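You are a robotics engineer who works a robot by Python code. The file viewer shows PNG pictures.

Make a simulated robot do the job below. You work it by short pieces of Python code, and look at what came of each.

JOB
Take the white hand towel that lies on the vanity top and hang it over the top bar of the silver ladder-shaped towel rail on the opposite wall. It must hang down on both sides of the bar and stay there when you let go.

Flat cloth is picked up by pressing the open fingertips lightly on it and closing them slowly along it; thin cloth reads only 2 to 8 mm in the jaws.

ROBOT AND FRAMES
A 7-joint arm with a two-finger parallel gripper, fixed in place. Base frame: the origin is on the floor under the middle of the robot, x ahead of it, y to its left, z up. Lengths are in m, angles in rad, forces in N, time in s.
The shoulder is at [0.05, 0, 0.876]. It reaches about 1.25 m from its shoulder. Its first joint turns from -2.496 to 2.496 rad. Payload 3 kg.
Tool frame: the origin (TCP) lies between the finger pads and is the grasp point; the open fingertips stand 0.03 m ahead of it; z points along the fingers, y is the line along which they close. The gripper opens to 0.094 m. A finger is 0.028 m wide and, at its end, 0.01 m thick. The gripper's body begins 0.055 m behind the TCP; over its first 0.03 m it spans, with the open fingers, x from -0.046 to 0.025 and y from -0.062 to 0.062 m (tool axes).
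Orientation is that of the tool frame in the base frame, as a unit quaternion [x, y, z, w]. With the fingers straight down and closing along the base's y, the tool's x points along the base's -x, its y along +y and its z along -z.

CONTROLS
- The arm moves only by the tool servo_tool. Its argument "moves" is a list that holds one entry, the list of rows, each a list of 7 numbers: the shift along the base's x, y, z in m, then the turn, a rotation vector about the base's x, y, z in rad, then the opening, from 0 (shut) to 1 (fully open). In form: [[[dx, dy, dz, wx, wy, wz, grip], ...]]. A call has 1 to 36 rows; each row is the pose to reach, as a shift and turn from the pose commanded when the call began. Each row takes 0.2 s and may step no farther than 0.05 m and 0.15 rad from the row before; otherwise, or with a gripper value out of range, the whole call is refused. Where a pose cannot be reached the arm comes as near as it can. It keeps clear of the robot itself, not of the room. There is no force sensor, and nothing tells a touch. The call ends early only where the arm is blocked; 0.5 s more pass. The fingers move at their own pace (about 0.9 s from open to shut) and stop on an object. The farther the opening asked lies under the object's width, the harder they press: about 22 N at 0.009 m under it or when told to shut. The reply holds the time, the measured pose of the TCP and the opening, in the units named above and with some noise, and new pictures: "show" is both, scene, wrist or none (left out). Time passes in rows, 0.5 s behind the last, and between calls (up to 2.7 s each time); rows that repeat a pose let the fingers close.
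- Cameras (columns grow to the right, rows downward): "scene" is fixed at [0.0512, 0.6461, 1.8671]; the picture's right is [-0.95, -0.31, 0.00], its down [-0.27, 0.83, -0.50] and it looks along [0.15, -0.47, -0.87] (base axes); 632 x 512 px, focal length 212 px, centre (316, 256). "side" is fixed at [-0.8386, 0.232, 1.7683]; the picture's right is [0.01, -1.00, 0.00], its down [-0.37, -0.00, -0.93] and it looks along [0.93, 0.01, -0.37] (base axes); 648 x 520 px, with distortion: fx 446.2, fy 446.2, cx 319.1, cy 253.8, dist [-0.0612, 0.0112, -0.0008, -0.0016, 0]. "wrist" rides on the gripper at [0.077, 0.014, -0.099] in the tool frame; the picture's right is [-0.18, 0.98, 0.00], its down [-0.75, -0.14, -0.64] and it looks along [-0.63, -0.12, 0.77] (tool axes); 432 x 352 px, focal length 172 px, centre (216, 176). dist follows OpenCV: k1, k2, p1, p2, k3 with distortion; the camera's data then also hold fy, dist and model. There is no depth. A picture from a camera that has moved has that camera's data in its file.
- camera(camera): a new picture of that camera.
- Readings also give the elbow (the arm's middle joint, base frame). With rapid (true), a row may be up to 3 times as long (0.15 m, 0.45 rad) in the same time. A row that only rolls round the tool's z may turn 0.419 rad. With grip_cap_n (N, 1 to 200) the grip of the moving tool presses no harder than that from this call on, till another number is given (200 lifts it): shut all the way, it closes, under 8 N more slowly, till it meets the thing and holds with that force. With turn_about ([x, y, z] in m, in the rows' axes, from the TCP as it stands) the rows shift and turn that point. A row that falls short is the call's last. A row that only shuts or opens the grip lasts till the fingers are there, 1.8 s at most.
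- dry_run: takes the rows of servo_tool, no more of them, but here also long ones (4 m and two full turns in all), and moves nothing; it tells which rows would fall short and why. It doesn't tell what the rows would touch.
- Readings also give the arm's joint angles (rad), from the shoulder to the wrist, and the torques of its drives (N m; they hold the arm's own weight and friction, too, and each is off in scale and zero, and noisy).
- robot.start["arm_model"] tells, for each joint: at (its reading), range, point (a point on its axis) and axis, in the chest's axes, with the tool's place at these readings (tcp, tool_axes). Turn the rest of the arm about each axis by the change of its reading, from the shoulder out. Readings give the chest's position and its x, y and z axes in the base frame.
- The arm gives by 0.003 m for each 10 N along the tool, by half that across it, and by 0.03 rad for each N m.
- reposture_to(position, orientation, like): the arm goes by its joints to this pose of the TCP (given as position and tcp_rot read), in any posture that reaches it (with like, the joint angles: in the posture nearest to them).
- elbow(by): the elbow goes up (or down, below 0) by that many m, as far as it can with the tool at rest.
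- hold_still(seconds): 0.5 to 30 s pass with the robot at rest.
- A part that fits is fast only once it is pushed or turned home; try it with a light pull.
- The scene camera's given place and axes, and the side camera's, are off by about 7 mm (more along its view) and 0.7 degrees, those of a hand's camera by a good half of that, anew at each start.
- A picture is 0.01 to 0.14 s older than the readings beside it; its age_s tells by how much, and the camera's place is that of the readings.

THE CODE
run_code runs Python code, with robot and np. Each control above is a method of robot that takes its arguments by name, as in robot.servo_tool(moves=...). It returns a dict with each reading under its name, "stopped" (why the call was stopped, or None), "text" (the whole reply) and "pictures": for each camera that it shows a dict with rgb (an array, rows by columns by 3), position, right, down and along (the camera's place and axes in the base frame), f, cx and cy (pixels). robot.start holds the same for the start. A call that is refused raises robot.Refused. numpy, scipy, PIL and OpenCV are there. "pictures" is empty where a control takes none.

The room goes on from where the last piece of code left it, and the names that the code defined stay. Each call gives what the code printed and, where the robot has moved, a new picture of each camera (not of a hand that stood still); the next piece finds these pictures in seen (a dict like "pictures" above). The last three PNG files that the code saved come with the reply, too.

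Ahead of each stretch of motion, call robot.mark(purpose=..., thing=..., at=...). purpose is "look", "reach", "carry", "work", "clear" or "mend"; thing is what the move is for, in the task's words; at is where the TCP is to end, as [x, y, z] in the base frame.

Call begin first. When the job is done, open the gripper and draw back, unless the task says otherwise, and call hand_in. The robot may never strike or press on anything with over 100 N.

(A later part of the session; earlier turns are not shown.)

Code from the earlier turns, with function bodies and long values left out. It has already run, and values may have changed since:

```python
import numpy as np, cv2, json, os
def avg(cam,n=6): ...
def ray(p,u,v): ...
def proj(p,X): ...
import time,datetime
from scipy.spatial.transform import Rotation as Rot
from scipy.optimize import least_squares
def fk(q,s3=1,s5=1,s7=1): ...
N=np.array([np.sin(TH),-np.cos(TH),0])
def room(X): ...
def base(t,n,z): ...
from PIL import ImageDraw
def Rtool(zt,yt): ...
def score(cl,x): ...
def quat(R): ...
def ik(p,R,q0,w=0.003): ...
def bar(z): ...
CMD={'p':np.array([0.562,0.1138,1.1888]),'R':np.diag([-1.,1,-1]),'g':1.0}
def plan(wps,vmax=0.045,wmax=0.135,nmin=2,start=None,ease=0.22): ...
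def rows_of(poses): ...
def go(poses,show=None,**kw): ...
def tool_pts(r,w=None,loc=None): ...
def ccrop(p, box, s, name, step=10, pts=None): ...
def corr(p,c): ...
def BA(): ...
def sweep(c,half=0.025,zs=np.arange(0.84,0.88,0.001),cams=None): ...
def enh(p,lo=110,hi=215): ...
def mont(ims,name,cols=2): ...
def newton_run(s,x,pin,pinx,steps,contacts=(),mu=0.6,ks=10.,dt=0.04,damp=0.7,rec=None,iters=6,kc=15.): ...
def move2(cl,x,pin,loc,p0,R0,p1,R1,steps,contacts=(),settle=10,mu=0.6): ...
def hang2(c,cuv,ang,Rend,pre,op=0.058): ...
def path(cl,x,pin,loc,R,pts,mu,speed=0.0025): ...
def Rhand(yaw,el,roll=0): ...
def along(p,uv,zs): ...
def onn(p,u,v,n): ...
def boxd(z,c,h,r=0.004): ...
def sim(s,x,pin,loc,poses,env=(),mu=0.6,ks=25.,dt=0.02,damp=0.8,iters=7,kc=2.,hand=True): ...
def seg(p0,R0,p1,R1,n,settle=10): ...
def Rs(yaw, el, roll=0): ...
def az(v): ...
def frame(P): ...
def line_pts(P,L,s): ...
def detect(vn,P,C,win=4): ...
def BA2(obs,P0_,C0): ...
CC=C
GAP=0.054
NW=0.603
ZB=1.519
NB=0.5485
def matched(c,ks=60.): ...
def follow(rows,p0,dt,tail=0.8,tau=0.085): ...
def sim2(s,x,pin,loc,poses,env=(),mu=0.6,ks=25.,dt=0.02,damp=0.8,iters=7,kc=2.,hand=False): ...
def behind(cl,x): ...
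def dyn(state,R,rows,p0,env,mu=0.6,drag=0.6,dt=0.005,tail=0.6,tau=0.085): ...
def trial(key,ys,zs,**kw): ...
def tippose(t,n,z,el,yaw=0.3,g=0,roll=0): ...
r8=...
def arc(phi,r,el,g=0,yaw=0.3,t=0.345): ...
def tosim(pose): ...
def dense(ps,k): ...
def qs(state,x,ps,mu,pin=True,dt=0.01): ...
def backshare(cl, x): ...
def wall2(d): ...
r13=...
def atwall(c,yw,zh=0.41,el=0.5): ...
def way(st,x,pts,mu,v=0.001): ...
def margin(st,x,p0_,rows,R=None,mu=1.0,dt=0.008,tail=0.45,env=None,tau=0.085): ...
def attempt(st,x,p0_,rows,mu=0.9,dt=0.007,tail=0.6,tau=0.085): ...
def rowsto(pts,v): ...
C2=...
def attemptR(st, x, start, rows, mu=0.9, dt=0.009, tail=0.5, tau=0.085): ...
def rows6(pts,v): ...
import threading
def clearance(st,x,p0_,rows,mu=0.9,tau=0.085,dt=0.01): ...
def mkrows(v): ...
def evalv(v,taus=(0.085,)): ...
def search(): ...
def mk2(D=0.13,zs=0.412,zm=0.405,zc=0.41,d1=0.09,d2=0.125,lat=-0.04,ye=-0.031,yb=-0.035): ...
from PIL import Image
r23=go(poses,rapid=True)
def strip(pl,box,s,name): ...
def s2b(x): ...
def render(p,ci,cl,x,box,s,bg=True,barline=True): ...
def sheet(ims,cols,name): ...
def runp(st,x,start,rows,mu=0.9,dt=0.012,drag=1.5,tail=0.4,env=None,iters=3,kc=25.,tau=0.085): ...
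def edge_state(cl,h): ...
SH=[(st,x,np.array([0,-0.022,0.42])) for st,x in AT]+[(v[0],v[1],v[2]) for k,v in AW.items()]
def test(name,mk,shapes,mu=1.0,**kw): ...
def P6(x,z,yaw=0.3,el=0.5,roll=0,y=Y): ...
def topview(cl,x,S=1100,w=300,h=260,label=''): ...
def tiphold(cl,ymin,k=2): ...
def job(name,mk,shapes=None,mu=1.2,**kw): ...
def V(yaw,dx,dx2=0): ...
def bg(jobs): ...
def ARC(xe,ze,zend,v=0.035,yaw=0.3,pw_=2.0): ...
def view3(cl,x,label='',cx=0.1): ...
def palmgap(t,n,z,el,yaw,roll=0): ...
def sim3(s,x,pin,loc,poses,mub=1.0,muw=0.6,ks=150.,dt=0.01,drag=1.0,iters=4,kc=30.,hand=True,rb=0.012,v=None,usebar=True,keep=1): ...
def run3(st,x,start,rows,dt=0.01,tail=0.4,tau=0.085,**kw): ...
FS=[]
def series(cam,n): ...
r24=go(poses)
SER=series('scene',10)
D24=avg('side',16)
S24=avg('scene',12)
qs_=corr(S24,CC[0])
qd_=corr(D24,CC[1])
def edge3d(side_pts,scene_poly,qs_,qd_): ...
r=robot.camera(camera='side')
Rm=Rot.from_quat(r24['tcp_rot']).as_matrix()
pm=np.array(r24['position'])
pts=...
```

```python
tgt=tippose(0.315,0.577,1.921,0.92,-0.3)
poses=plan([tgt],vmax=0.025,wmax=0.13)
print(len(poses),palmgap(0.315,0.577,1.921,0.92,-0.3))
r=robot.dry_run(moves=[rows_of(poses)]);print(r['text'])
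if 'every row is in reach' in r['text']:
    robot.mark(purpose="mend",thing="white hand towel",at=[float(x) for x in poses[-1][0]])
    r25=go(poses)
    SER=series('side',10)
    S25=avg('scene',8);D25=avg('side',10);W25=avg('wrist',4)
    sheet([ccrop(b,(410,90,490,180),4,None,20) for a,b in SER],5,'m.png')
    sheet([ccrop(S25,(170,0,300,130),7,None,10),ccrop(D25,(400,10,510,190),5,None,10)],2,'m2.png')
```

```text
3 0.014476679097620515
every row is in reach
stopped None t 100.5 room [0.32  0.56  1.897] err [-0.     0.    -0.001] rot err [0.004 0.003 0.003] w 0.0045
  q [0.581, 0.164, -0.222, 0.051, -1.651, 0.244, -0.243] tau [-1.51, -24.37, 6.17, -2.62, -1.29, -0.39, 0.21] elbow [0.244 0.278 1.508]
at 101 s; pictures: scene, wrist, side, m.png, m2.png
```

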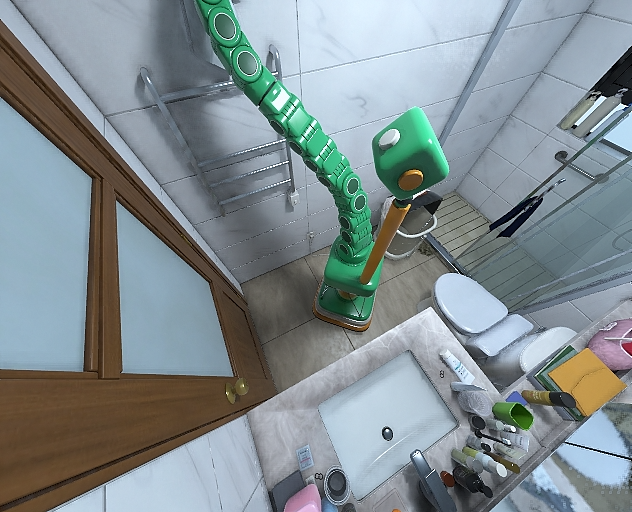

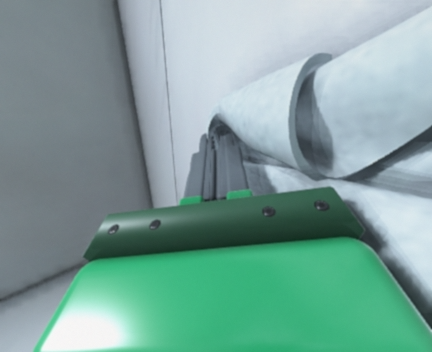

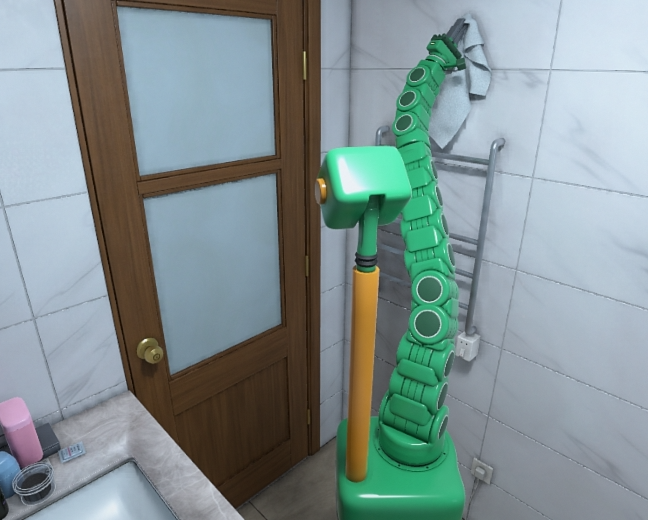

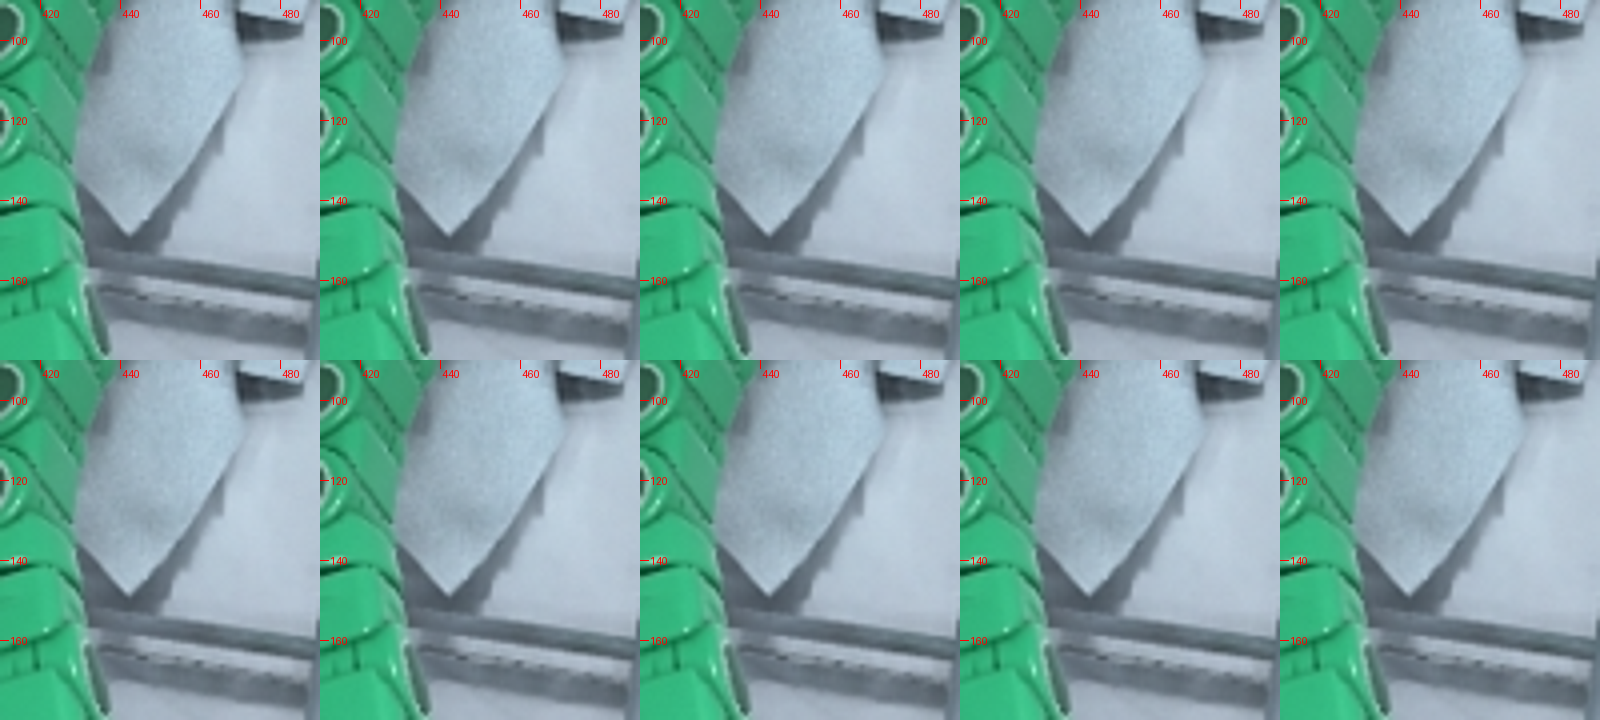

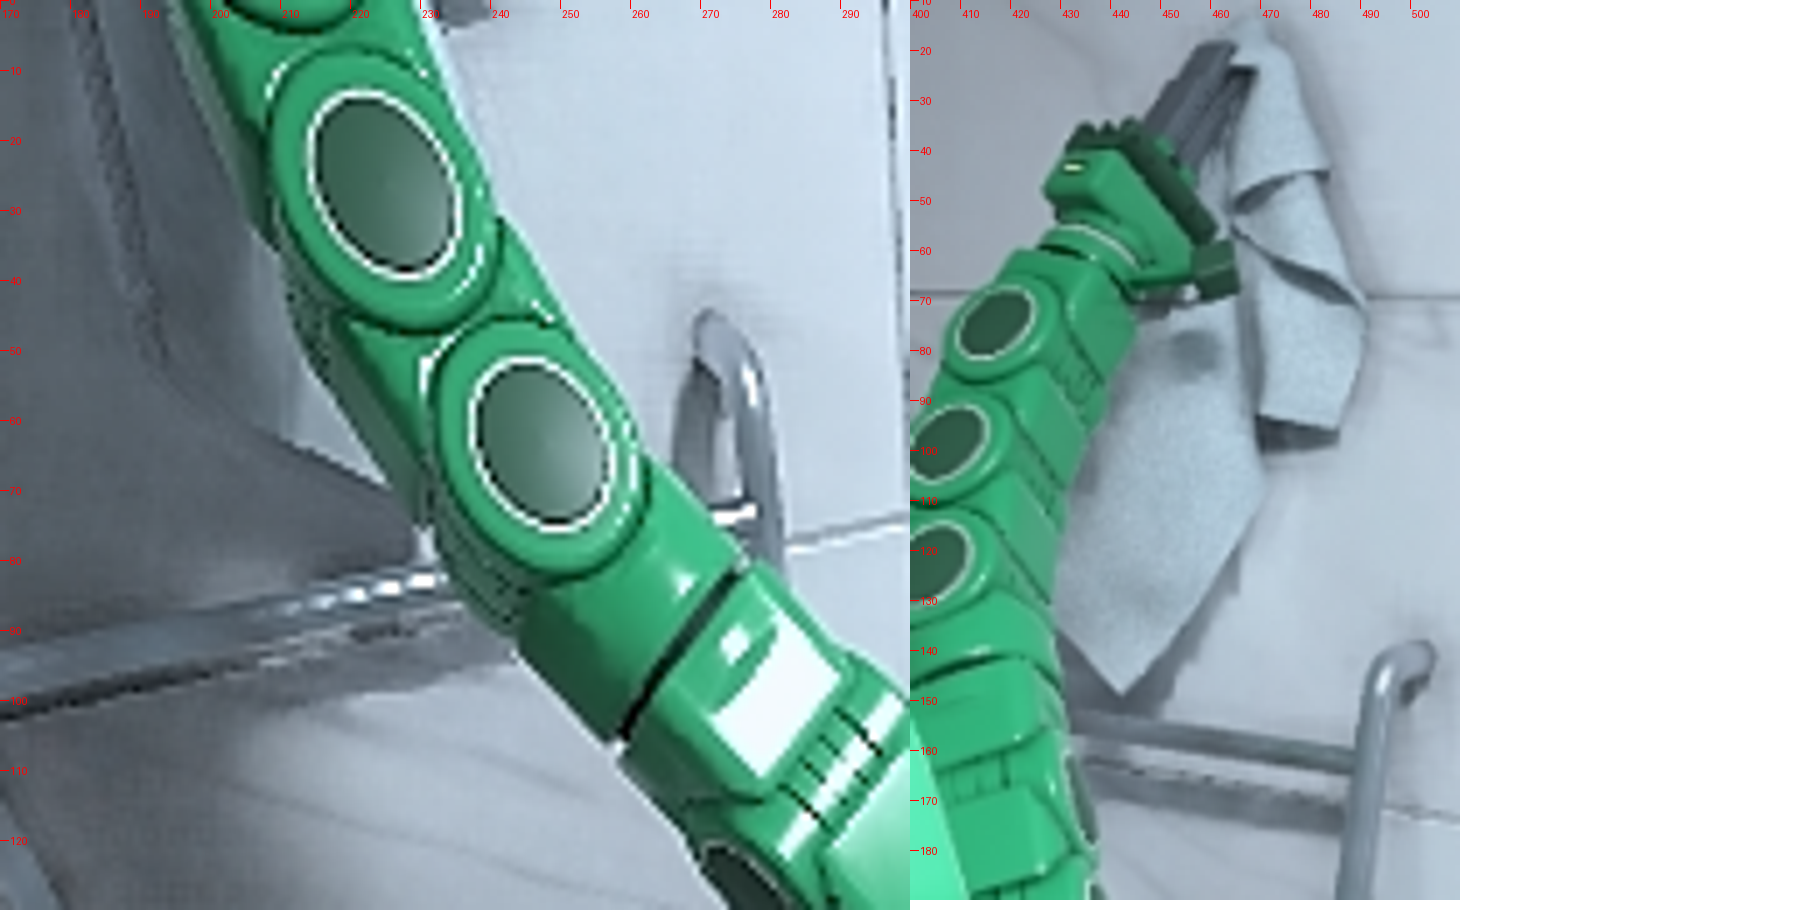

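```python
D25=avg('side',16);S25=avg('scene',16)
ccrop(enh(D25,70,200),(420,110,480,175),16,'m.png',5)
ccrop(enh(S25,60,190),(180,35,250,105),14,'m2.png',5)
```

```text
at 101 s; pictures: m.png, m2.png
```

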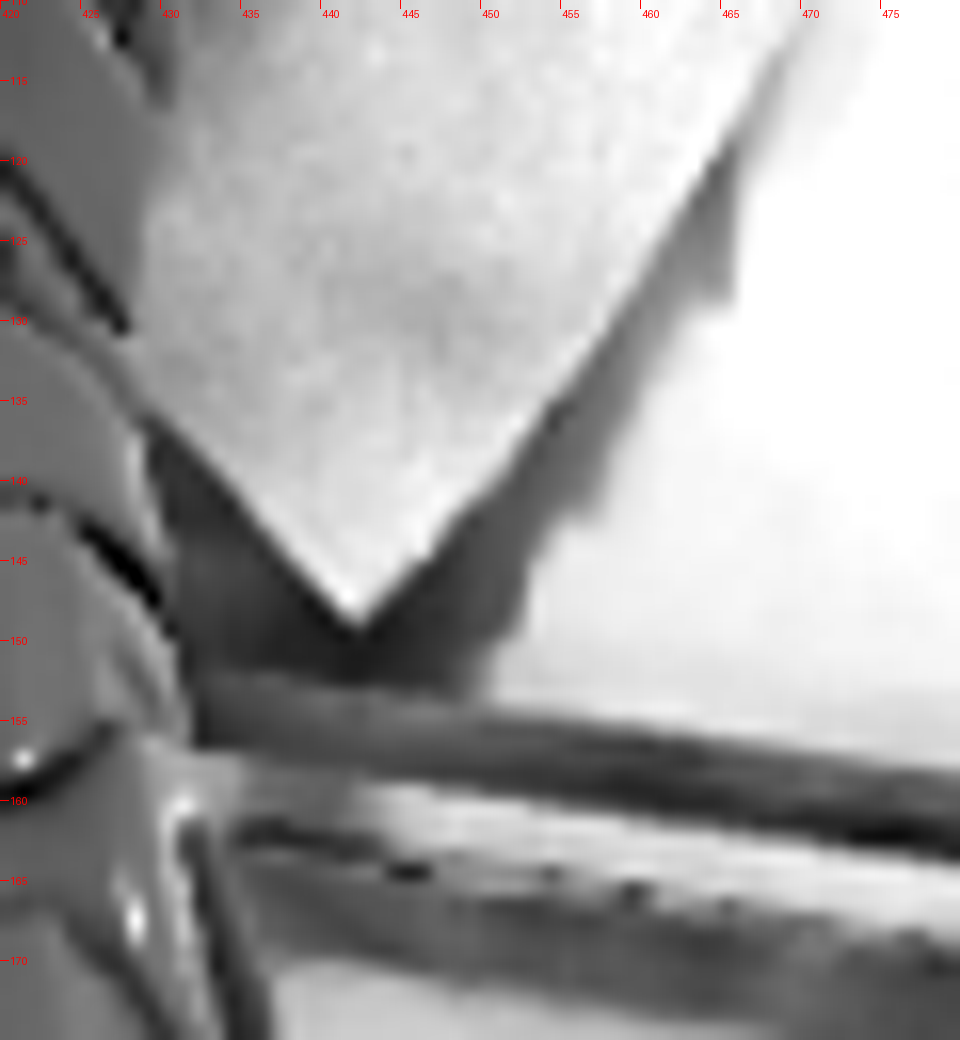

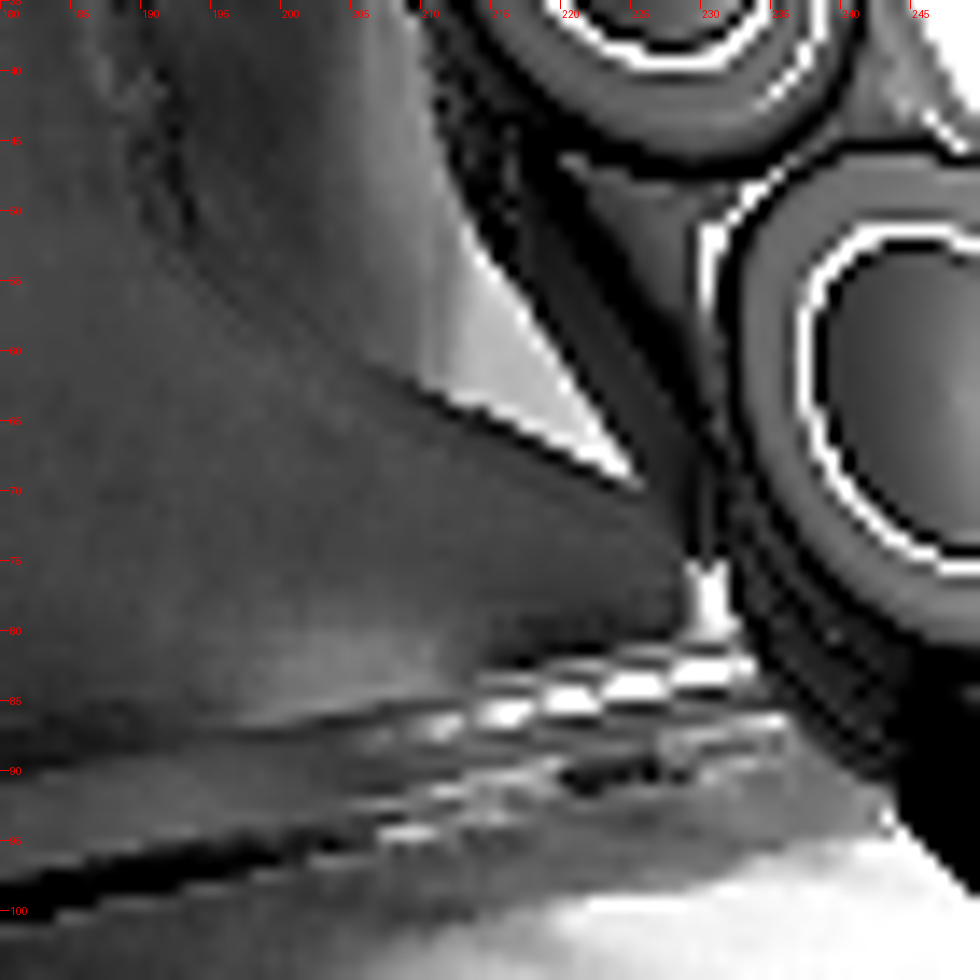

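```python
qs_=corr(S25,CC[0]);qd_=corr(D25,CC[1])
edge3d([(442.2,149.3),(438,144.6),(434,140.2),(429.5,135.7)],[(194,53),(199,57.5),(205,60.5),(210,62.7),(215,64.7),(220,67),(225.5,69.6),(232,73),(240,78)],qs_,qd_)
# check of the calibration on the bar itself
for t in (0.3,0.35): print(proj(qs_,base(t,NB,ZB)),proj(qd_,base(t,NB,ZB)))
```

```text
(442.2, 149.3) [0.321 0.533 1.541] 0.03 [237.   76.1]
(438, 144.6) [0.338 0.534 1.554] 0.06 [230.8  72.4]
(434, 140.2) [0.358 0.539 1.566] 0.03 [223.8  68.8]
(429.5, 135.7) [0.379 0.544 1.578] 0.04 [215.6  65. ]
[[243.334  80.851]] [[449.847 156.624]]
[[230.002  83.693]] [[436.34  154.646]]
at 101 s; pictures: none, as the robot has not moved
```

```python
poses=[tippose(0.315,0.527,1.928,0.9,-0.3),tippose(0.315,0.477,1.931,0.88,-0.3)]
rows=rows_of(poses);print(np.round(rows,3))
poses=[tippose(0.315,0.530,1.927,0.91,-0.3),tippose(0.315,0.483,1.930,0.9,-0.3)]
r=robot.dry_run(moves=[rows_of(poses)]);print(r['text'],np.round(rows_of(poses),3))
if 'every row is in reach' in r['text']:
    robot.mark(purpose="mend",thing="white hand towel",at=[float(x) for x in poses[-1][0]])
    r26=go(poses)
    t0=time.time();SER=[]
    for i in range(24):
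        SER.append((time.time()-t0,robot.camera(camera='side')['pictures']['side']))
    print([round(a,2) for a,b in SER])
    sheet([ccrop(b,(390,90,480,180),3,None,20) for a,b in SER],6,'m.png')
```

```text
[[-0.036  0.036  0.007  0.018  0.009 -0.     0.   ]
 [-0.072  0.071  0.011  0.035  0.019 -0.     0.   ]]
every row is in reach [[-0.034  0.033  0.006  0.009  0.005 -0.     0.   ]
 [-0.067  0.067  0.009  0.018  0.009 -0.     0.   ]]
stopped None t 102.3 room [0.319 0.464 1.908] err [-0.002 -0.001  0.001] rot err [0.001 0.    0.001] w 0.0045
  q [0.586, 0.063, -0.26, 0.14, -1.559, 0.253, -0.129] tau [-1.3, -19.14, 8.42, -2.24, -1.42, -0.41, 0.18] elbow [0.242 0.161 1.538]
[0.0, 1.8, 3.43, 5.06, 6.47, 8.0, 9.48, 11.0, 12.61, 14.13, 15.52, 16.97, 18.44, 19.79, 21.21, 22.62, 23.97, 25.25, 26.46, 27.63, 28.91, 30.18, 31.52, 32.92]
at 105 s; pictures: scene, wrist, side, m.png
```

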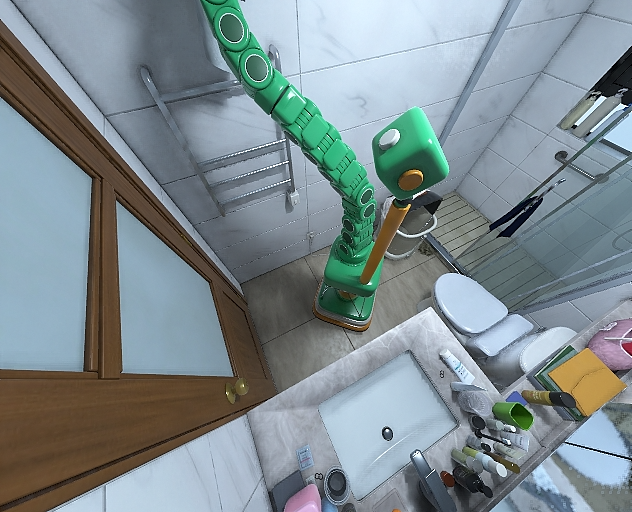

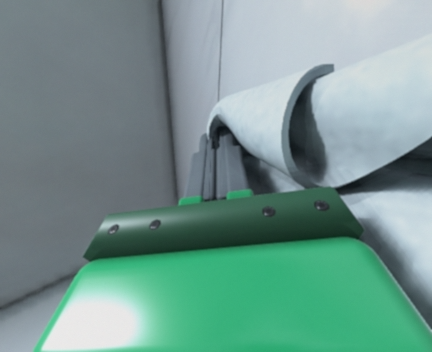

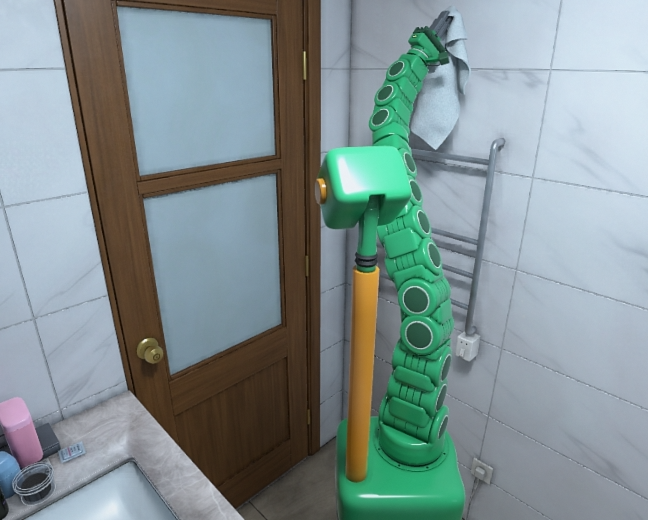

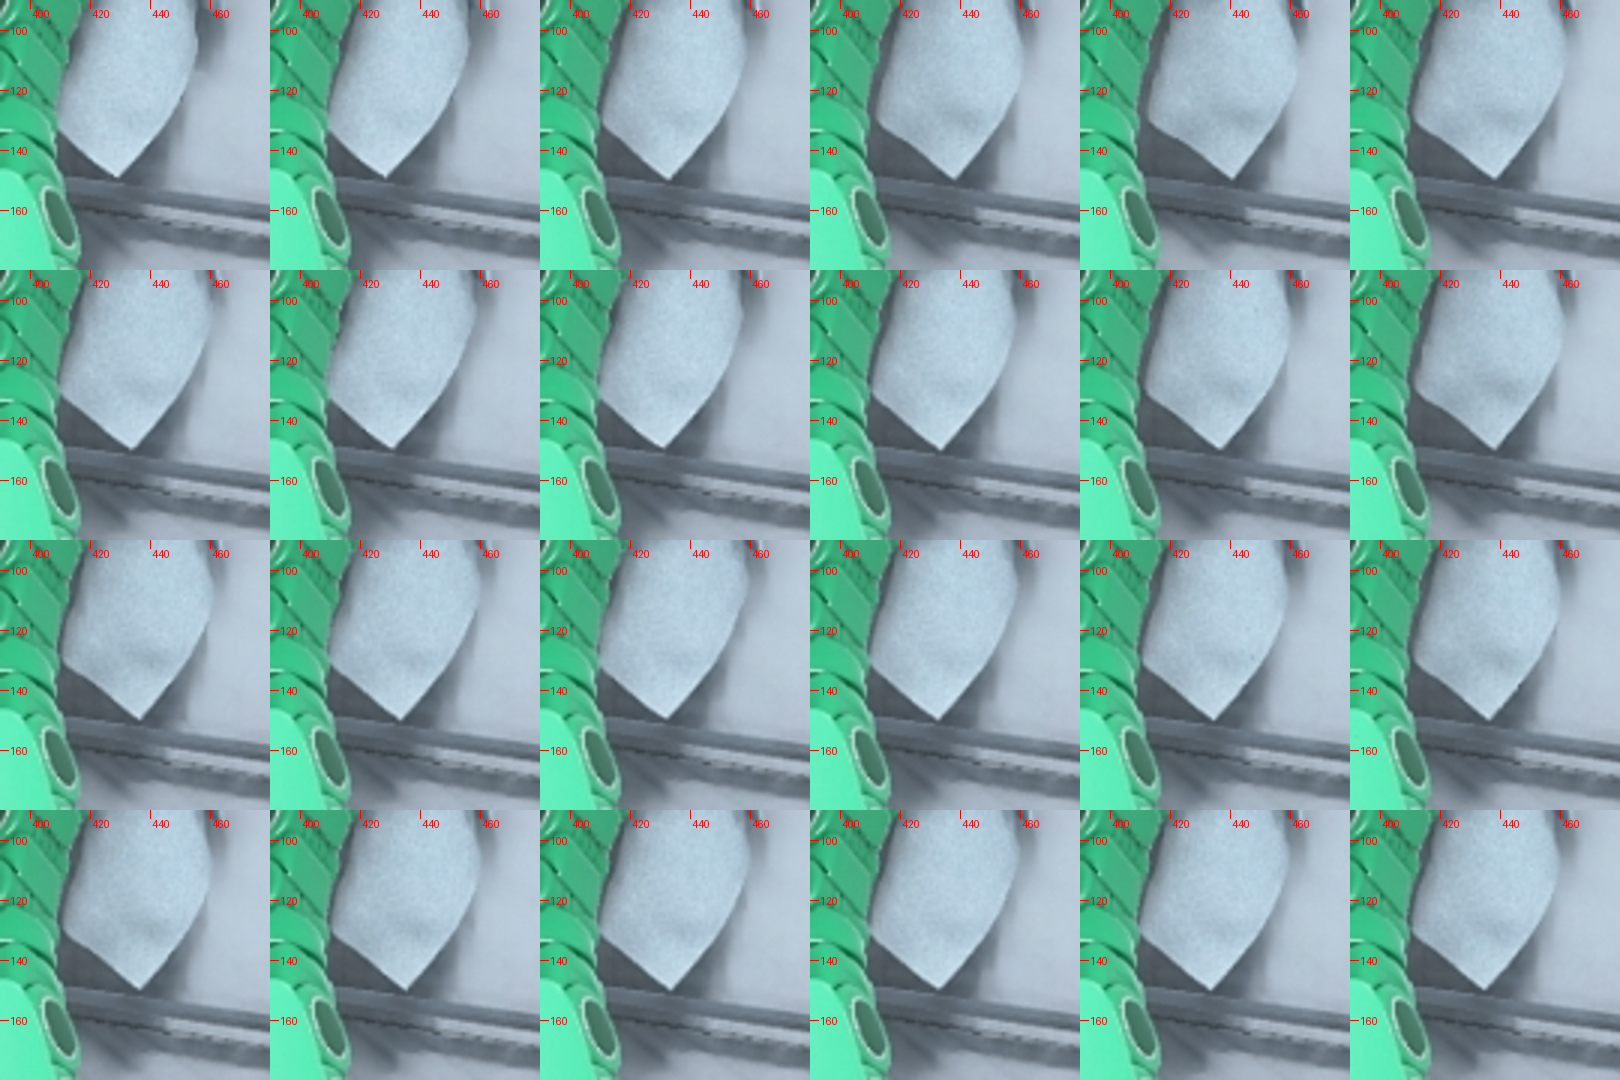

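```python
def tippx(p,box=(415,135,455,156)):
    g=p['rgb'].astype(float).mean(2)[box[1]:box[3],box[0]:box[2]];row=g[143-box[1]];th=(row.max()+row.min())/2;w=np.clip((row-th+10)/20,0,1);w[np.arange(len(w))+box[0]>447]=0
    return box[0]+0.5+(w*np.arange(len(w))).sum()/w.sum()
u=np.array([tippx(b) for a,b in SER]);print(u.round(1))
k=np.arange(len(u));fit=least_squares(lambda a:a[0]+a[1]*np.exp(-a[2]*k)*np.cos(a[3]*(k-a[4]))-u,[435,-7,0.07,0.9,0.5]);print(fit.x,'period frames',2*np.pi/fit.x[3])
S26=avg('scene',8);D26=avg('side',10)
t0=time.time();FS2=[]
sW=[0.03,-0.026,0.402,-0.3,0.92,0];sO=[0.03,-0.12,0.411,-0.3,0.9,0]
cands=[(st,x,np.array([0.04,-0.161,0.417]),0.52) for st,x in FS]+[(SH[i][0],SH[i][1],SH[i][2],0.5) for i in (4,6)]
for st,x,p,el in cands:
    s_=[*p,0.3,el,0]
    x1,h=run3(st,x,s_,rows6([s_,sW],0.03)+[sW]*3,dt=0.02,drag=5,usebar=False,muw=0.3);cl=st[0]
    x2,h=run3(st,x1,sW,[[0.03,-0.073,0.408,-0.3,0.91,0],sO],dt=0.01,drag=1.0,usebar=False,tail=1.6)
    x3,_=run3(st,x2,sO,[sO]*4,dt=0.02,drag=7,usebar=False)
    yt=h[:,cl.idx[-1,-1],1];k1=yt.argmin()
    print('wall: tip',x1[cl.idx[-1,-1]],'lobe',x1[cl.idx[-1],1].min().round(3),'| free tip',x3[cl.idx[-1,-1]],'first min',round(k1*0.01,2),(yt[k1]-x3[cl.idx[-1,-1],1]).round(3),'next max',round((k1+yt[k1:k1+70].argmax())*0.01,2),round(time.time()-t0))
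    FS2.append((st,x1,x3))
sheet([ccrop(D25,(400,10,500,170),3,None,20)]+[render(D25,1,st[0],x1,(400,10,500,170),3,False) for st,x1,x3 in FS2]+[ccrop(D26,(390,0,490,160),3,None,20)]+[render(D25,1,st[0],x3,(390,0,490,160),3,False) for st,x1,x3 in FS2],6,'m.png')
```

```text
[429.6 428.6 431.7 437.  439.5 436.9 432.5 429.7 429.6 432.5 435.5 437.  435.  432.5 430.6 431.5 433.5 435.  435.5 434.  432.5 431.5 432.5 433.7]
[433.576  -6.056   0.053   0.924   0.704] period frames 6.798497738641202
wall: tip [ 0.054 -0.057  0.028] lobe -0.061 | free tip [ 0.052 -0.154  0.037] first min 0.89 -0.05 next max 1.3 9
wall: tip [ 0.078 -0.055  0.03 ] lobe -0.057 | free tip [ 0.074 -0.148  0.038] first min 0.79 -0.058 next max 1.26 16
wall: tip [ 0.046 -0.034  0.026] lobe -0.064 | free tip [ 0.037 -0.126  0.035] first min 0.78 -0.045 next max 1.27 24
wall: tip [ 0.069 -0.047  0.028] lobe -0.053 | free tip [ 0.075 -0.148  0.038] first min 0.79 -0.057 next max 1.28 31
wall: tip [ 0.062 -0.039  0.027] lobe -0.063 | free tip [ 0.033 -0.127  0.036] first min 0.86 -0.049 next max 1.33 41
at 107 s; pictures: m.png
```

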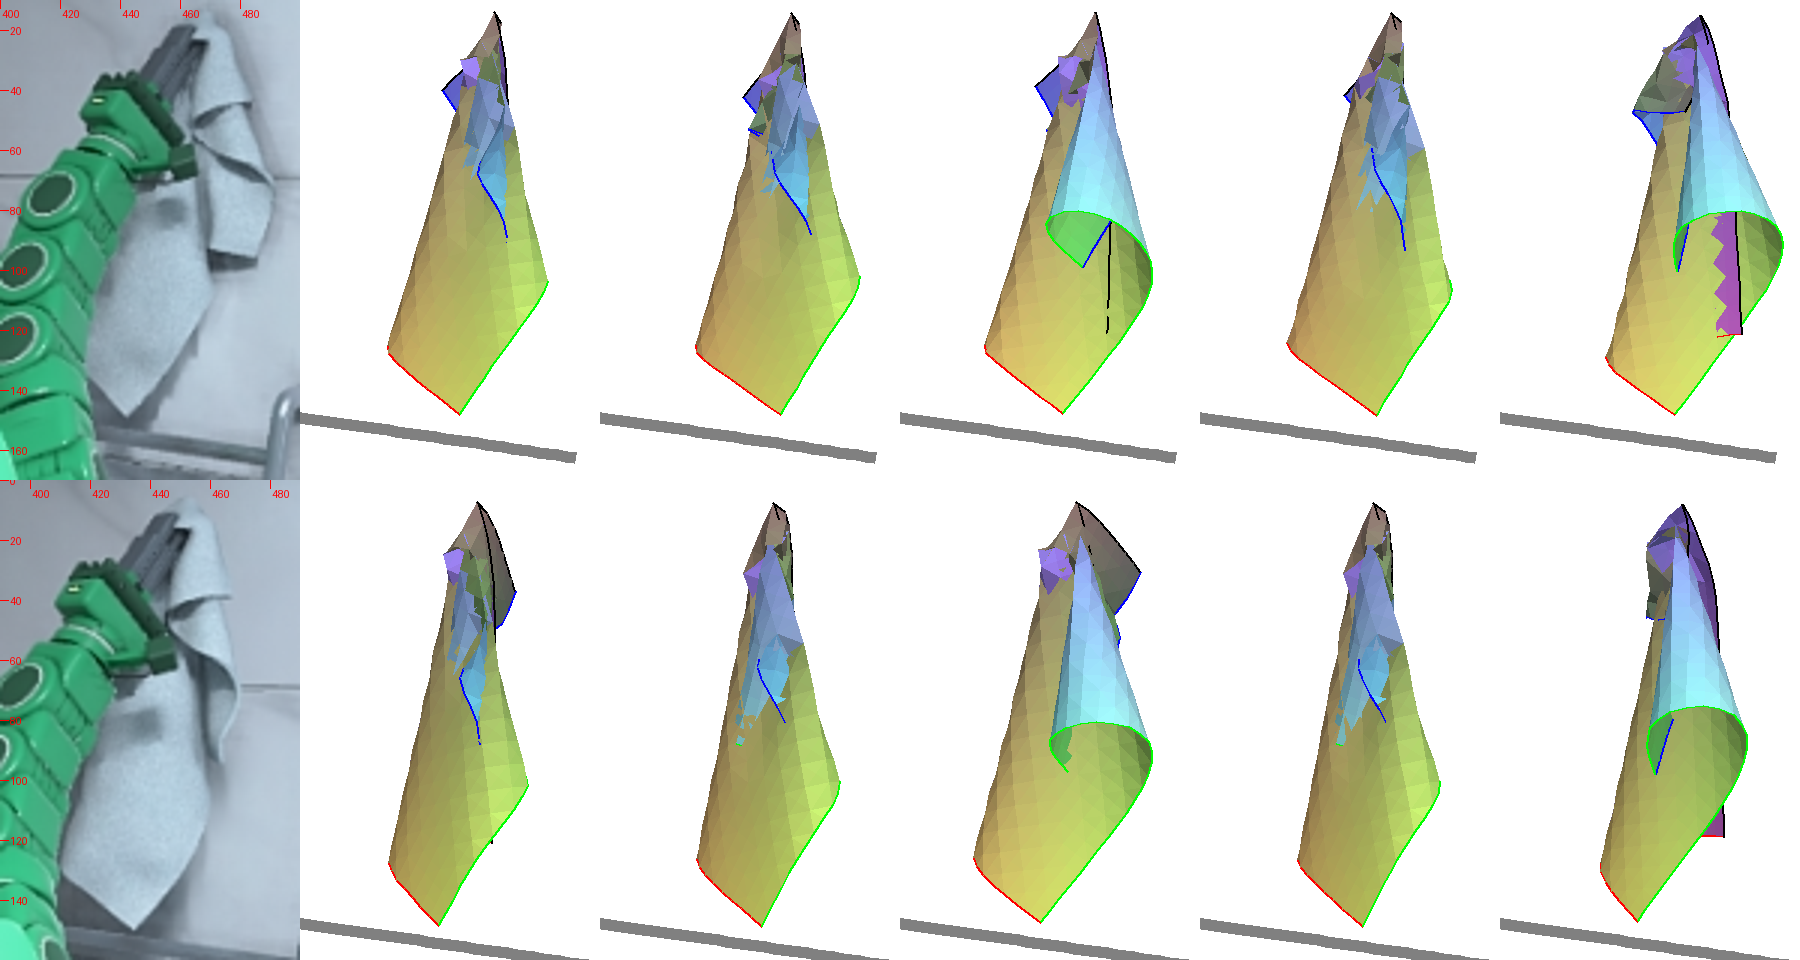

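```python
def Q6(y,z,el=0.9,x=0.03,yaw=-0.3): return [x,y,z,yaw,el,0]
VAR={'2 rows':[Q6(-0.074,0.409),Q6(-0.028,0.407),Q6(-0.027,0.367),Q6(-0.026,0.34),Q6(-0.026,0.32)],
     '1 row':[Q6(-0.029,0.409),Q6(-0.027,0.395),Q6(-0.026,0.355),Q6(-0.026,0.33)],
     'wind 3':[Q6(-0.135,0.411),Q6(-0.15,0.411),Q6(-0.089,0.409),Q6(-0.028,0.407),Q6(-0.027,0.367),Q6(-0.026,0.34),Q6(-0.026,0.32)],
     'wind 6':[Q6(-0.15,0.411),Q6(-0.18,0.411),Q6(-0.104,0.409),Q6(-0.028,0.407),Q6(-0.027,0.367),Q6(-0.026,0.34),Q6(-0.026,0.32)]}
CUR={}
def bg2(V_,idx):
    for k,rows in V_.items():
        for i in idx:
            st,x1,x3=FS2[i];_,h=run3(st,x3,sO,rows,dt=0.008,drag=1.2,usebar=False,tail=0.2,muw=0.8);CUR[(k,i)]=h[:,st[0].idx[-1]]
th=threading.Thread(target=bg2,args=(VAR,(0,1,2,4)));th.start();th.join(110)
def plotcur(keys,idx,name):
    ims=[]
    for k in keys:
        for i in idx:
            if (k,i) not in CUR: continue
            e=CUR[(k,i)];im=Image.new('RGB',(380,330),'white');d=ImageDraw.Draw(im);S=2000;f=lambda y,z:(float(360+y*S),float(210-z*S))
            d.line([f(0,0.1),f(0,-0.06)],fill='black');a=f(-GAP,0);d.ellipse([a[0]-20,a[1]-20,a[0]+20,a[1]+20],outline='black')
            for j,col in ((-1,'red'),(-4,'orange'),(-7,'green'),(-10,'blue')):
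                d.line([f(*q[1:]) for q in e[:,j]],fill=col,width=1)
                for q in e[::12,j]: a=f(*q[1:]);d.ellipse([a[0]-2,a[1]-2,a[0]+2,a[1]+2],fill=col)
            d.text((3,3),f'{k} {i}',fill='black');ims.append(im)
    sheet(ims,len(idx),name)
plotcur(VAR.keys(),(0,1,2,4),'m.png')
```

```text
at 107 s; pictures: m.png
```

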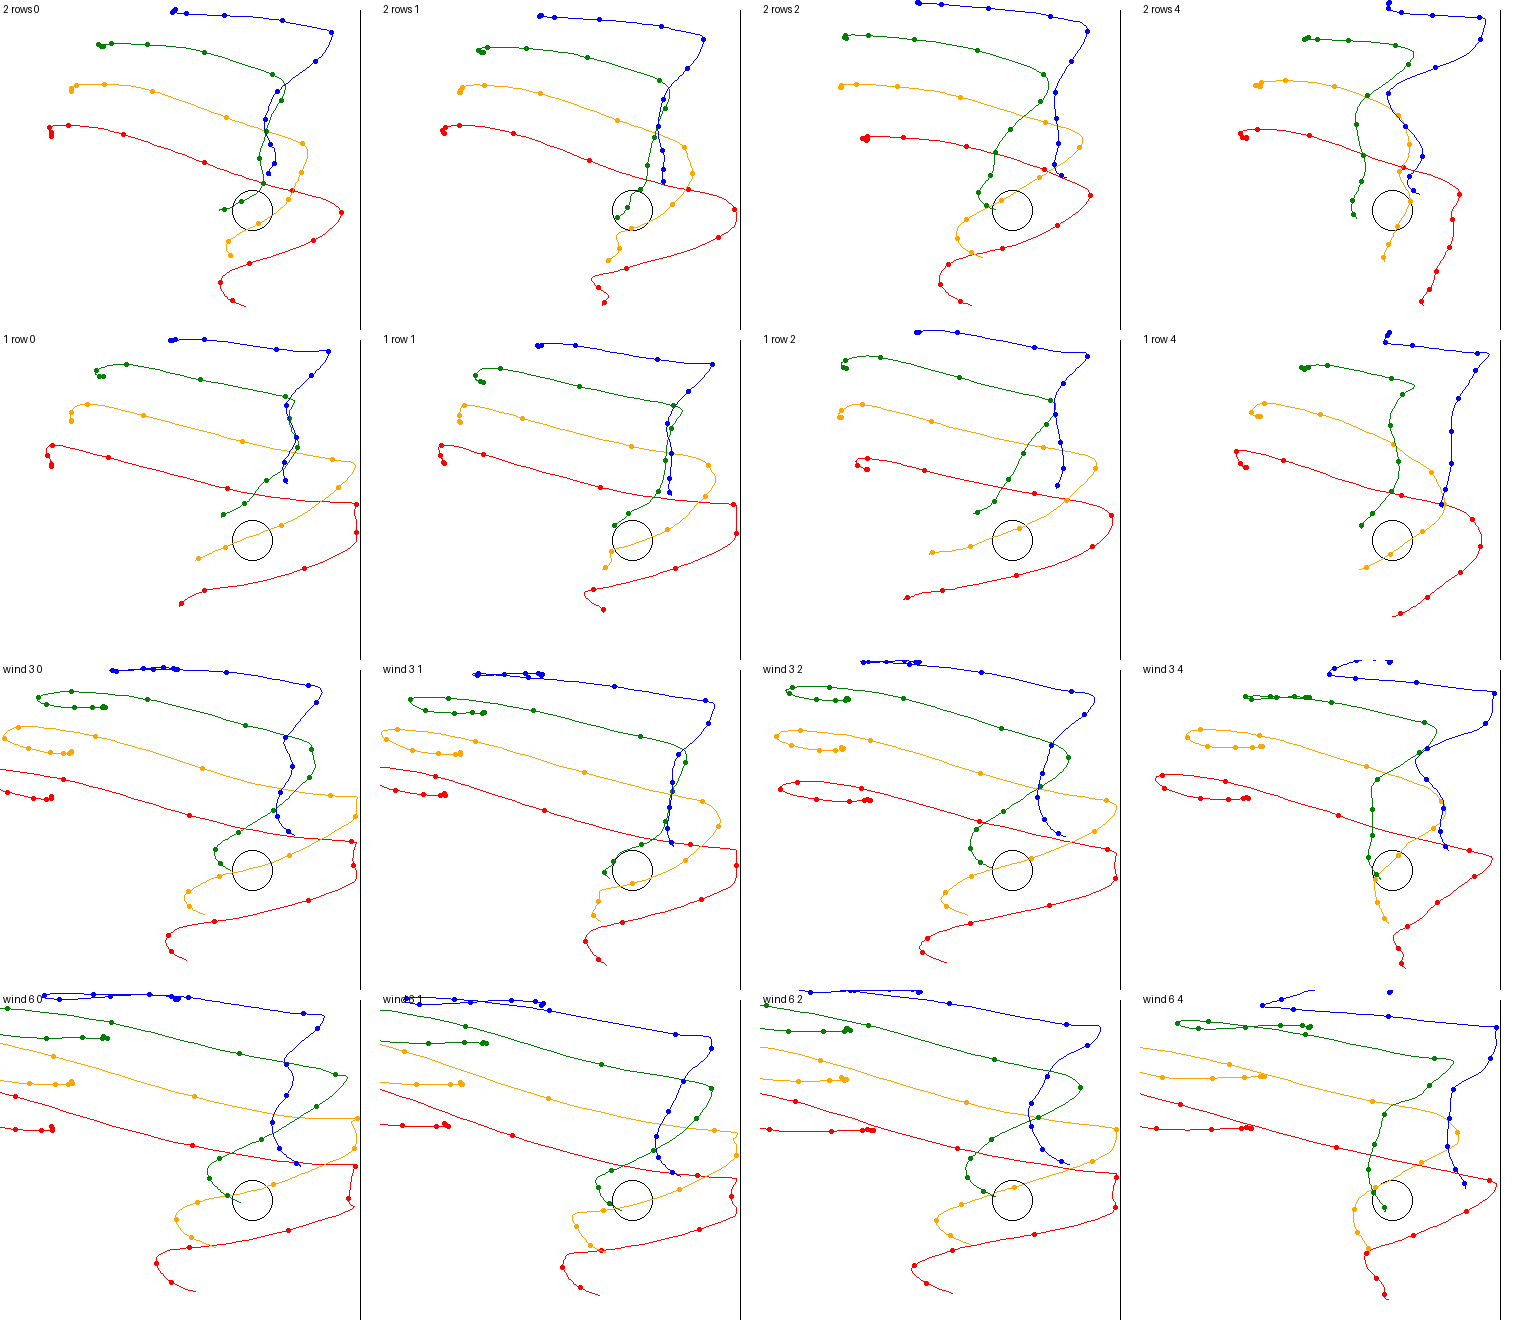

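```python
HOR={'2r':[-0.074,-0.028],'1r':[-0.029],'w3':[-0.135,-0.15,-0.089,-0.028],'1.5r':[-0.095,-0.029],'w3b':[-0.14,-0.15,-0.11,-0.029],'2r+':[-0.055,-0.028]}
HC={}
def bg3():
    for k,ys in HOR.items():
        for i,tau in ((0,0.11),(1,0.06),(2,0.11),(0,0.06),(4,0.085)):
            st,x1,x3=FS2[i];rows=[Q6(y,0.411) for y in ys]+[Q6(-0.027,0.411)]*3
            _,h=run3(st,x3,sO,rows,dt=0.008,drag=1.2,usebar=False,tail=0.15,muw=0.8,tau=tau);HC[(k,i,tau)]=h[:,st[0].idx[-1]]
th=threading.Thread(target=bg3);th.start();th.join(115);print(len(HC))
```

```text
30
at 107 s; pictures: none, as the robot has not moved
```

```python
th.join(100)
def marg(k,zs,js=((-1,0.0),(-3,0.008),(-5,0.014)),detail=False):
    out=[]
    for (kk,i,tau),e in HC.items():
        if kk!=k: continue
        n_=len(HOR[k]);zz=np.array(list(zs))
        rows=np.zeros((n_+3,3));rows[:,2]=zz[:n_+3];ts,Pth=follow(rows,np.array([0,0,0.411]),0.008,0.15,tau);dz=Pth[:len(e),2]-0.411
        ms=[]
        for j,bonus in js:
            a=e[:,j,1]+GAP-0.006;b=e[:,j,2]+dz-0.006
            kx=np.where((b<0)&(a>0))[0];kx=kx[0]+1 if len(kx) else len(a)
            a,b=a[:kx],b[:kx];sd=np.where((a>0)&(b>0),np.hypot(a,b),np.maximum(a,b));m=sd.min()
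            if not(a[-1]>0 and b[-1]<0): m=min(m,a[-1])
            ms.append(m+bonus)
        out.append(min(ms) if not detail else np.round(ms,3))
    return out
import itertools
for k,ys in HOR.items():
    n_=len(ys);best=[]
    for z0 in (0.41,0.417,0.424,0.43):
        for d1 in np.arange(0,0.09,0.01):
            for d2 in (0.04,0.06,0.08):
                zs=list(np.linspace(0.411,z0,n_+1)[1:])+[z0-d1,z0-d1-d2,z0-d1-d2-0.02]
                m=marg(k,zs);best.append((round(min(m),4),round(float(np.mean(m)),4),z0,round(d1,2),d2))
    best.sort(reverse=True);print(k,best[:3]);print('   slow:',[b for b in best if b[4]<=0.06 and b[3]<=0.06][:2])
```

```text
2r [(np.float64(-0.0034), 0.0116, 0.43, np.float64(0.07), 0.08), (np.float64(-0.0034), 0.0111, 0.424, np.float64(0.06), 0.08), (np.float64(-0.0034), 0.01, 0.43, np.float64(0.08), 0.08)]
   slow: [(np.float64(-0.0034), 0.0076, 0.417, np.float64(0.06), 0.06), (np.float64(-0.0034), 0.0038, 0.41, np.float64(0.06), 0.04)]
1r [(np.float64(0.0165), 0.0223, 0.424, np.float64(0.02), 0.08), (np.float64(0.0152), 0.0219, 0.43, np.float64(0.03), 0.08), (np.float64(0.0147), 0.0219, 0.417, np.float64(0.01), 0.08)]
   slow: [(np.float64(0.0119), 0.0169, 0.43, np.float64(0.04), 0.06), (np.float64(0.0075), 0.0122, 0.41, np.float64(0.02), 0.06)]
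w3 [(np.float64(0.0158), 0.0213, 0.43, np.float64(0.07), 0.08), (np.float64(0.0147), 0.0209, 0.43, np.float64(0.07), 0.06), (np.float64(0.0146), 0.0195, 0.424, np.float64(0.06), 0.08)]
   slow: [(np.float64(0.0087), 0.014, 0.417, np.float64(0.06), 0.06), (np.float64(0.0068), 0.0112, 0.41, np.float64(0.05), 0.06)]
1.5r [(np.float64(-0.0029), 0.0115, 0.43, np.float64(0.05), 0.08), (np.float64(-0.0029), 0.0115, 0.424, np.float64(0.04), 0.08), (np.float64(-0.0029), 0.0111, 0.417, np.float64(0.03), 0.08)]
   slow: [(np.float64(-0.0029), 0.0082, 0.43, np.float64(0.06), 0.06), (np.float64(-0.0029), 0.0082, 0.424, np.float64(0.05), 0.06)]
w3b [(np.float64(0.0031), 0.0096, 0.43, np.float64(0.08), 0.08), (np.float64(0.0025), 0.0086, 0.424, np.float64(0.07), 0.08), (np.float64(0.0009), 0.0066, 0.417, np.float64(0.06), 0.08)]
   slow: [(np.float64(-0.0032), 0.0008, 0.41, np.float64(0.06), 0.06), (np.float64(-0.0094), 0.0059, 0.41, np.float64(0.04), 0.04)]
2r+ [(np.float64(-0.0068), 0.0144, 0.424, np.float64(0.08), 0.08), (np.float64(-0.0068), 0.0124, 0.417, np.float64(0.07), 0.08), (np.float64(-0.0068), 0.012, 0.417, np.float64(0.08), 0.08)]
   slow: [(np.float64(-0.0159), 0.0013, 0.424, np.float64(0.06), 0.04), (np.float64(-0.0159), 0.0002, 0.417, np.float64(0.05), 0.04)]
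at 107 s; pictures: none, as the robot has not moved
```

```python
W=[(0.312,0.572,1.940,0.90),(0.312,0.574,1.922,0.87),(0.312,0.574,1.845,0.80),(0.312,0.577,1.825,0.76)]
rowsS=[[0.345-t,n-NW,z-ZB,-0.3,el,0] for t,n,z,el in W]
t0=time.time()
for i,tau in ((0,0.11),(1,0.06),(2,0.085),(3,0.11),(4,0.085)):
    st,x1,x3=FS2[i];x_,h=run3(st,x3+[0,0,-0.005],[0.03,-0.12,0.406,-0.3,0.9,0],[[a,b,c-0.005,d,e,f_] for a,b,c,d,e,f_ in rowsS],dt=0.008,drag=1.2,tail=0.6,muw=0.8,mub=1.2,tau=tau);print(i,tau,edge_state(st[0],h),round(time.time()-t0))
poses=[tippose(t,n,z,el,-0.3) for t,n,z,el in W]
r=robot.dry_run(moves=[rows_of(poses)]);print(r['text'],np.round(rows_of(poses),3))
# joint-space lag check
q=np.array(r26['joint angles']);allp=[(CMD['p'],CMD['R'],0)]+poses;Qs=[]
for p,R in [(allp[0][0],allp[0][1])]+dense(allp,2):
    q,e1,e2=ik(p,R,q);Qs.append(q)
Qs=np.array(Qs);print(np.round(np.diff(Qs,axis=0)/0.1,2))
for tau in (0.06,0.11):
    ts=np.arange(0,1.5,0.005);A=np.stack([np.interp(ts,np.arange(len(Qs))*0.1,Qs[:,k]) for k in range(7)],1);a=Qs[0].copy();b=a.copy();gm=[]
    for u in A:
        a+=(u-a)*0.005/tau;b+=(a-b)*0.005/tau;p,R,_=fk(b)
        gm.append((NW-max(room(p+R@[x,y,zz])[1] for x in (-0.046,0.025) for y in (-0.062,0.062) for zz in (-0.055,-0.085)),NW-max(room(p+R@[x,y,0.03])[1] for x in (-0.014,0.014) for y in (-0.012,0.012))))
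    print(tau,np.min(gm,0))
```

```text
0 0.11 ooooooooooBBBBBBBBB 6
1 0.06 ooooooBBBBBBBBBBBBB 13
2 0.085 oooooooooBBBBBBBBBB 19
3 0.11 oooooooBBBBBBBBBBBB 24
4 0.085 ooooooooooooooooBBB 30
every row is in reach [[ 0.061 -0.065  0.01   0.     0.     0.     0.   ]
 [ 0.062 -0.066 -0.007  0.026  0.014  0.     0.   ]
 [ 0.062 -0.064 -0.083  0.088  0.047  0.     0.   ]
 [ 0.063 -0.066 -0.102  0.123  0.066  0.     0.   ]]
[[-0.51  0.55  0.41 -0.49 -0.64 -0.02 -1.05]
 [-2.3   0.78  1.08 -0.72 -1.43 -0.2  -1.98]
 [ 0.8  -0.22 -0.34  0.29  0.28  0.11  0.89]
 [ 0.46 -0.16 -0.21  0.22  0.2   0.07  0.63]
 [ 1.05 -0.54 -0.62  0.76  0.26  0.13  2.4 ]
 [ 0.32 -0.35 -0.41  0.53  0.23  0.06  1.56]
 [-0.07 -0.05 -0.04  0.09  0.16  0.01  0.1 ]
 [-0.08 -0.05 -0.04  0.09  0.16  0.01  0.08]]
0.06 [0.025 0.014]
0.11 [0.03  0.014]
at 107 s; pictures: scene, wrist, side
```

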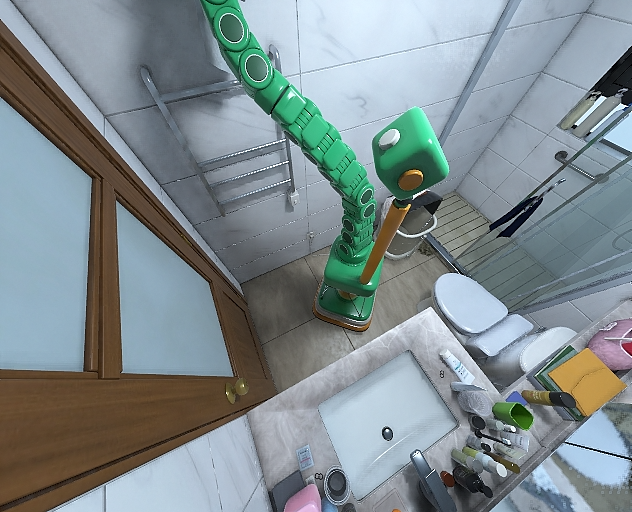

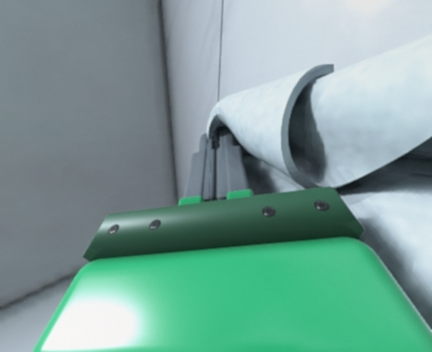

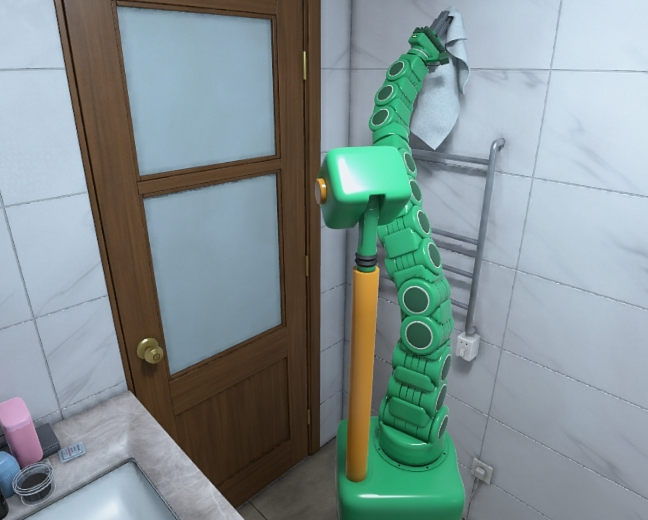

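```python
for r_ in (r8,r13,r23,r26): print(r_['text'][:700]);print({k:v for k,v in r_.items() if k not in('text','pictures')}.keys());print()
print(robot.start['text'][:1500])
print(C2['as before'])
```

```text
time_s: 35.9
position: [0.6239, -0.1476, 1.7142]
tcp_rot: [0.335, -0.551, 0.654, -0.396]
grip_width: 0.0051
joint angles: [0.389, -0.017, -0.129, 0.29, -0.356, 0.113, -0.991]
joint torques: [-2.05, -14.14, 1.98, -5.24, -0.61, -1.37, 0.15]
elbow: [0.1775, 0.0365, 1.5666]
joints allow a turn about the tool's z of: [4.887, -2.443]
chest position: [-0.0004, -0.0004, 0.9612]
chest axes: [[1.0, 0.0, 0.0], [0.0, 1.0, 0.0], [0.0, 0.0, 1.0]]
dict_keys(['stopped', 'time_s', 'position', 'tcp_rot', 'grip_width', 'joint angles', 'joint torques', 'elbow', "joints allow a turn about the tool's z of", 'chest position', 'chest axes'])

time_s: 63.5
position: [0.6257, -0.1502, 1.7864]
tcp_rot: [0.31, -0.509, 0.687, -0.415]
grip_width: 0.0051
joint angles: [-0.087, 0.019, 0.059, 0.23, -1.241, 0.173, -0.684]
joint torques: [-0.92, -17.3, -5.27, -4.51, -1.18, -1.0, 0.22]
elbow: [0.1924, -0.0279, 1.5775]
joints allow a turn about the tool's z of: [4.538, -2.269]
chest position: [-0.0004, -0.0004, 0.9612]
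chest axes: [[1.0, 0.0, -0.0001], [0.0, 1.0, 0.0], [0.0001, 0.0, 1.0]]
dict_keys(['stopped', 'time_s', 'position', 'tcp_rot', 'grip_width', 'joint angles', 'joint torques', 'elbow', "joints allow a turn about the tool's z of", 'chest position', 'chest axes'])

time_s: 92.8
position: [0.6276, -0.1385, 1.7024]
tcp_rot: [0.349, -0.58, 0.63, -0.381]
grip_width: 0.0044
joint angles: [-0.117, -0.009, 0.054, 0.284, -1.168, 0.215, -0.675]
joint torques: [-1.78, -16.5, -5.11, -4.3, -1.25, -0.96, 0.14]
elbow: [0.169, -0.0186, 1.5714]
joints allow a turn about the tool's z of: [4.712, -2.269]
chest position: [-0.0004, -0.0004, 0.9612]
chest axes: [[1.0, 0.0, 0.0], [0.0, 1.0, 0.0], [0.0, 0.0, 1.0]]
dict_keys(['stopped', 'time_s', 'position', 'tcp_rot', 'grip_width', 'joint angles', 'joint torques', 'elbow', "joints allow a turn about the tool's z of", 'chest position', 'chest axes'])

time_s: 102.3
position: [0.5542, -0.0997, 1.9079]
tcp_rot: [0.08, -0.32, 0.916, -0.23]
grip_width: 0.0045
joint angles: [0.586, 0.063, -0.26, 0.14, -1.559, 0.253, -0.129]
joint torques: [-1.3, -19.14, 8.42, -2.24, -1.42, -0.41, 0.18]
elbow: [0.285, 0.0589, 1.5378]
joints allow a turn about the tool's z of: [4.363, -2.793]
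chest position: [-0.0003, -0.0004, 0.9612]
chest axes: [[1.0, 0.0, -0.0001], [0.0, 1.0, 0.0], [0.0001, 0.0, 1.0]]
dict_keys(['stopped', 'time_s', 'position', 'tcp_rot', 'grip_width', 'joint angles', 'joint torques', 'elbow', "joints allow a turn about the tool's z of", 'chest position', 'chest axes'])

time_s: 0.0
position: [0.5613, 0.1146, 1.189]
tcp_rot: [0.0, 1.0, 0.0, 0.0]
grip_width: 0.0941
joint angles: [-0.241, 0.079, 0.016, 0.346, -0.031, 0.51, 0.234]
joint torques: [-1.05, -22.32, -1.83, -3.61, 0.0, -0.37, 0.17]
elbow: [0.3086, 0.0527, 1.5065]
chest position: [-0.0003, -0.0004, 0.9612]
chest axes: [[1.0, 0.0, -0.0001], [0.0, 1.0, 0.0], [0.0001, 0.0, 1.0]]
[[-0.03, -0.019, 0.365], [-0.06, -0.019, 0.35], [-0.09, -0.019, 0.32], [-0.12, -0.019, 0.28], [-0.13, -0.019, 0.25]]
at 107 s; pictures: none, as the robot has not moved
```

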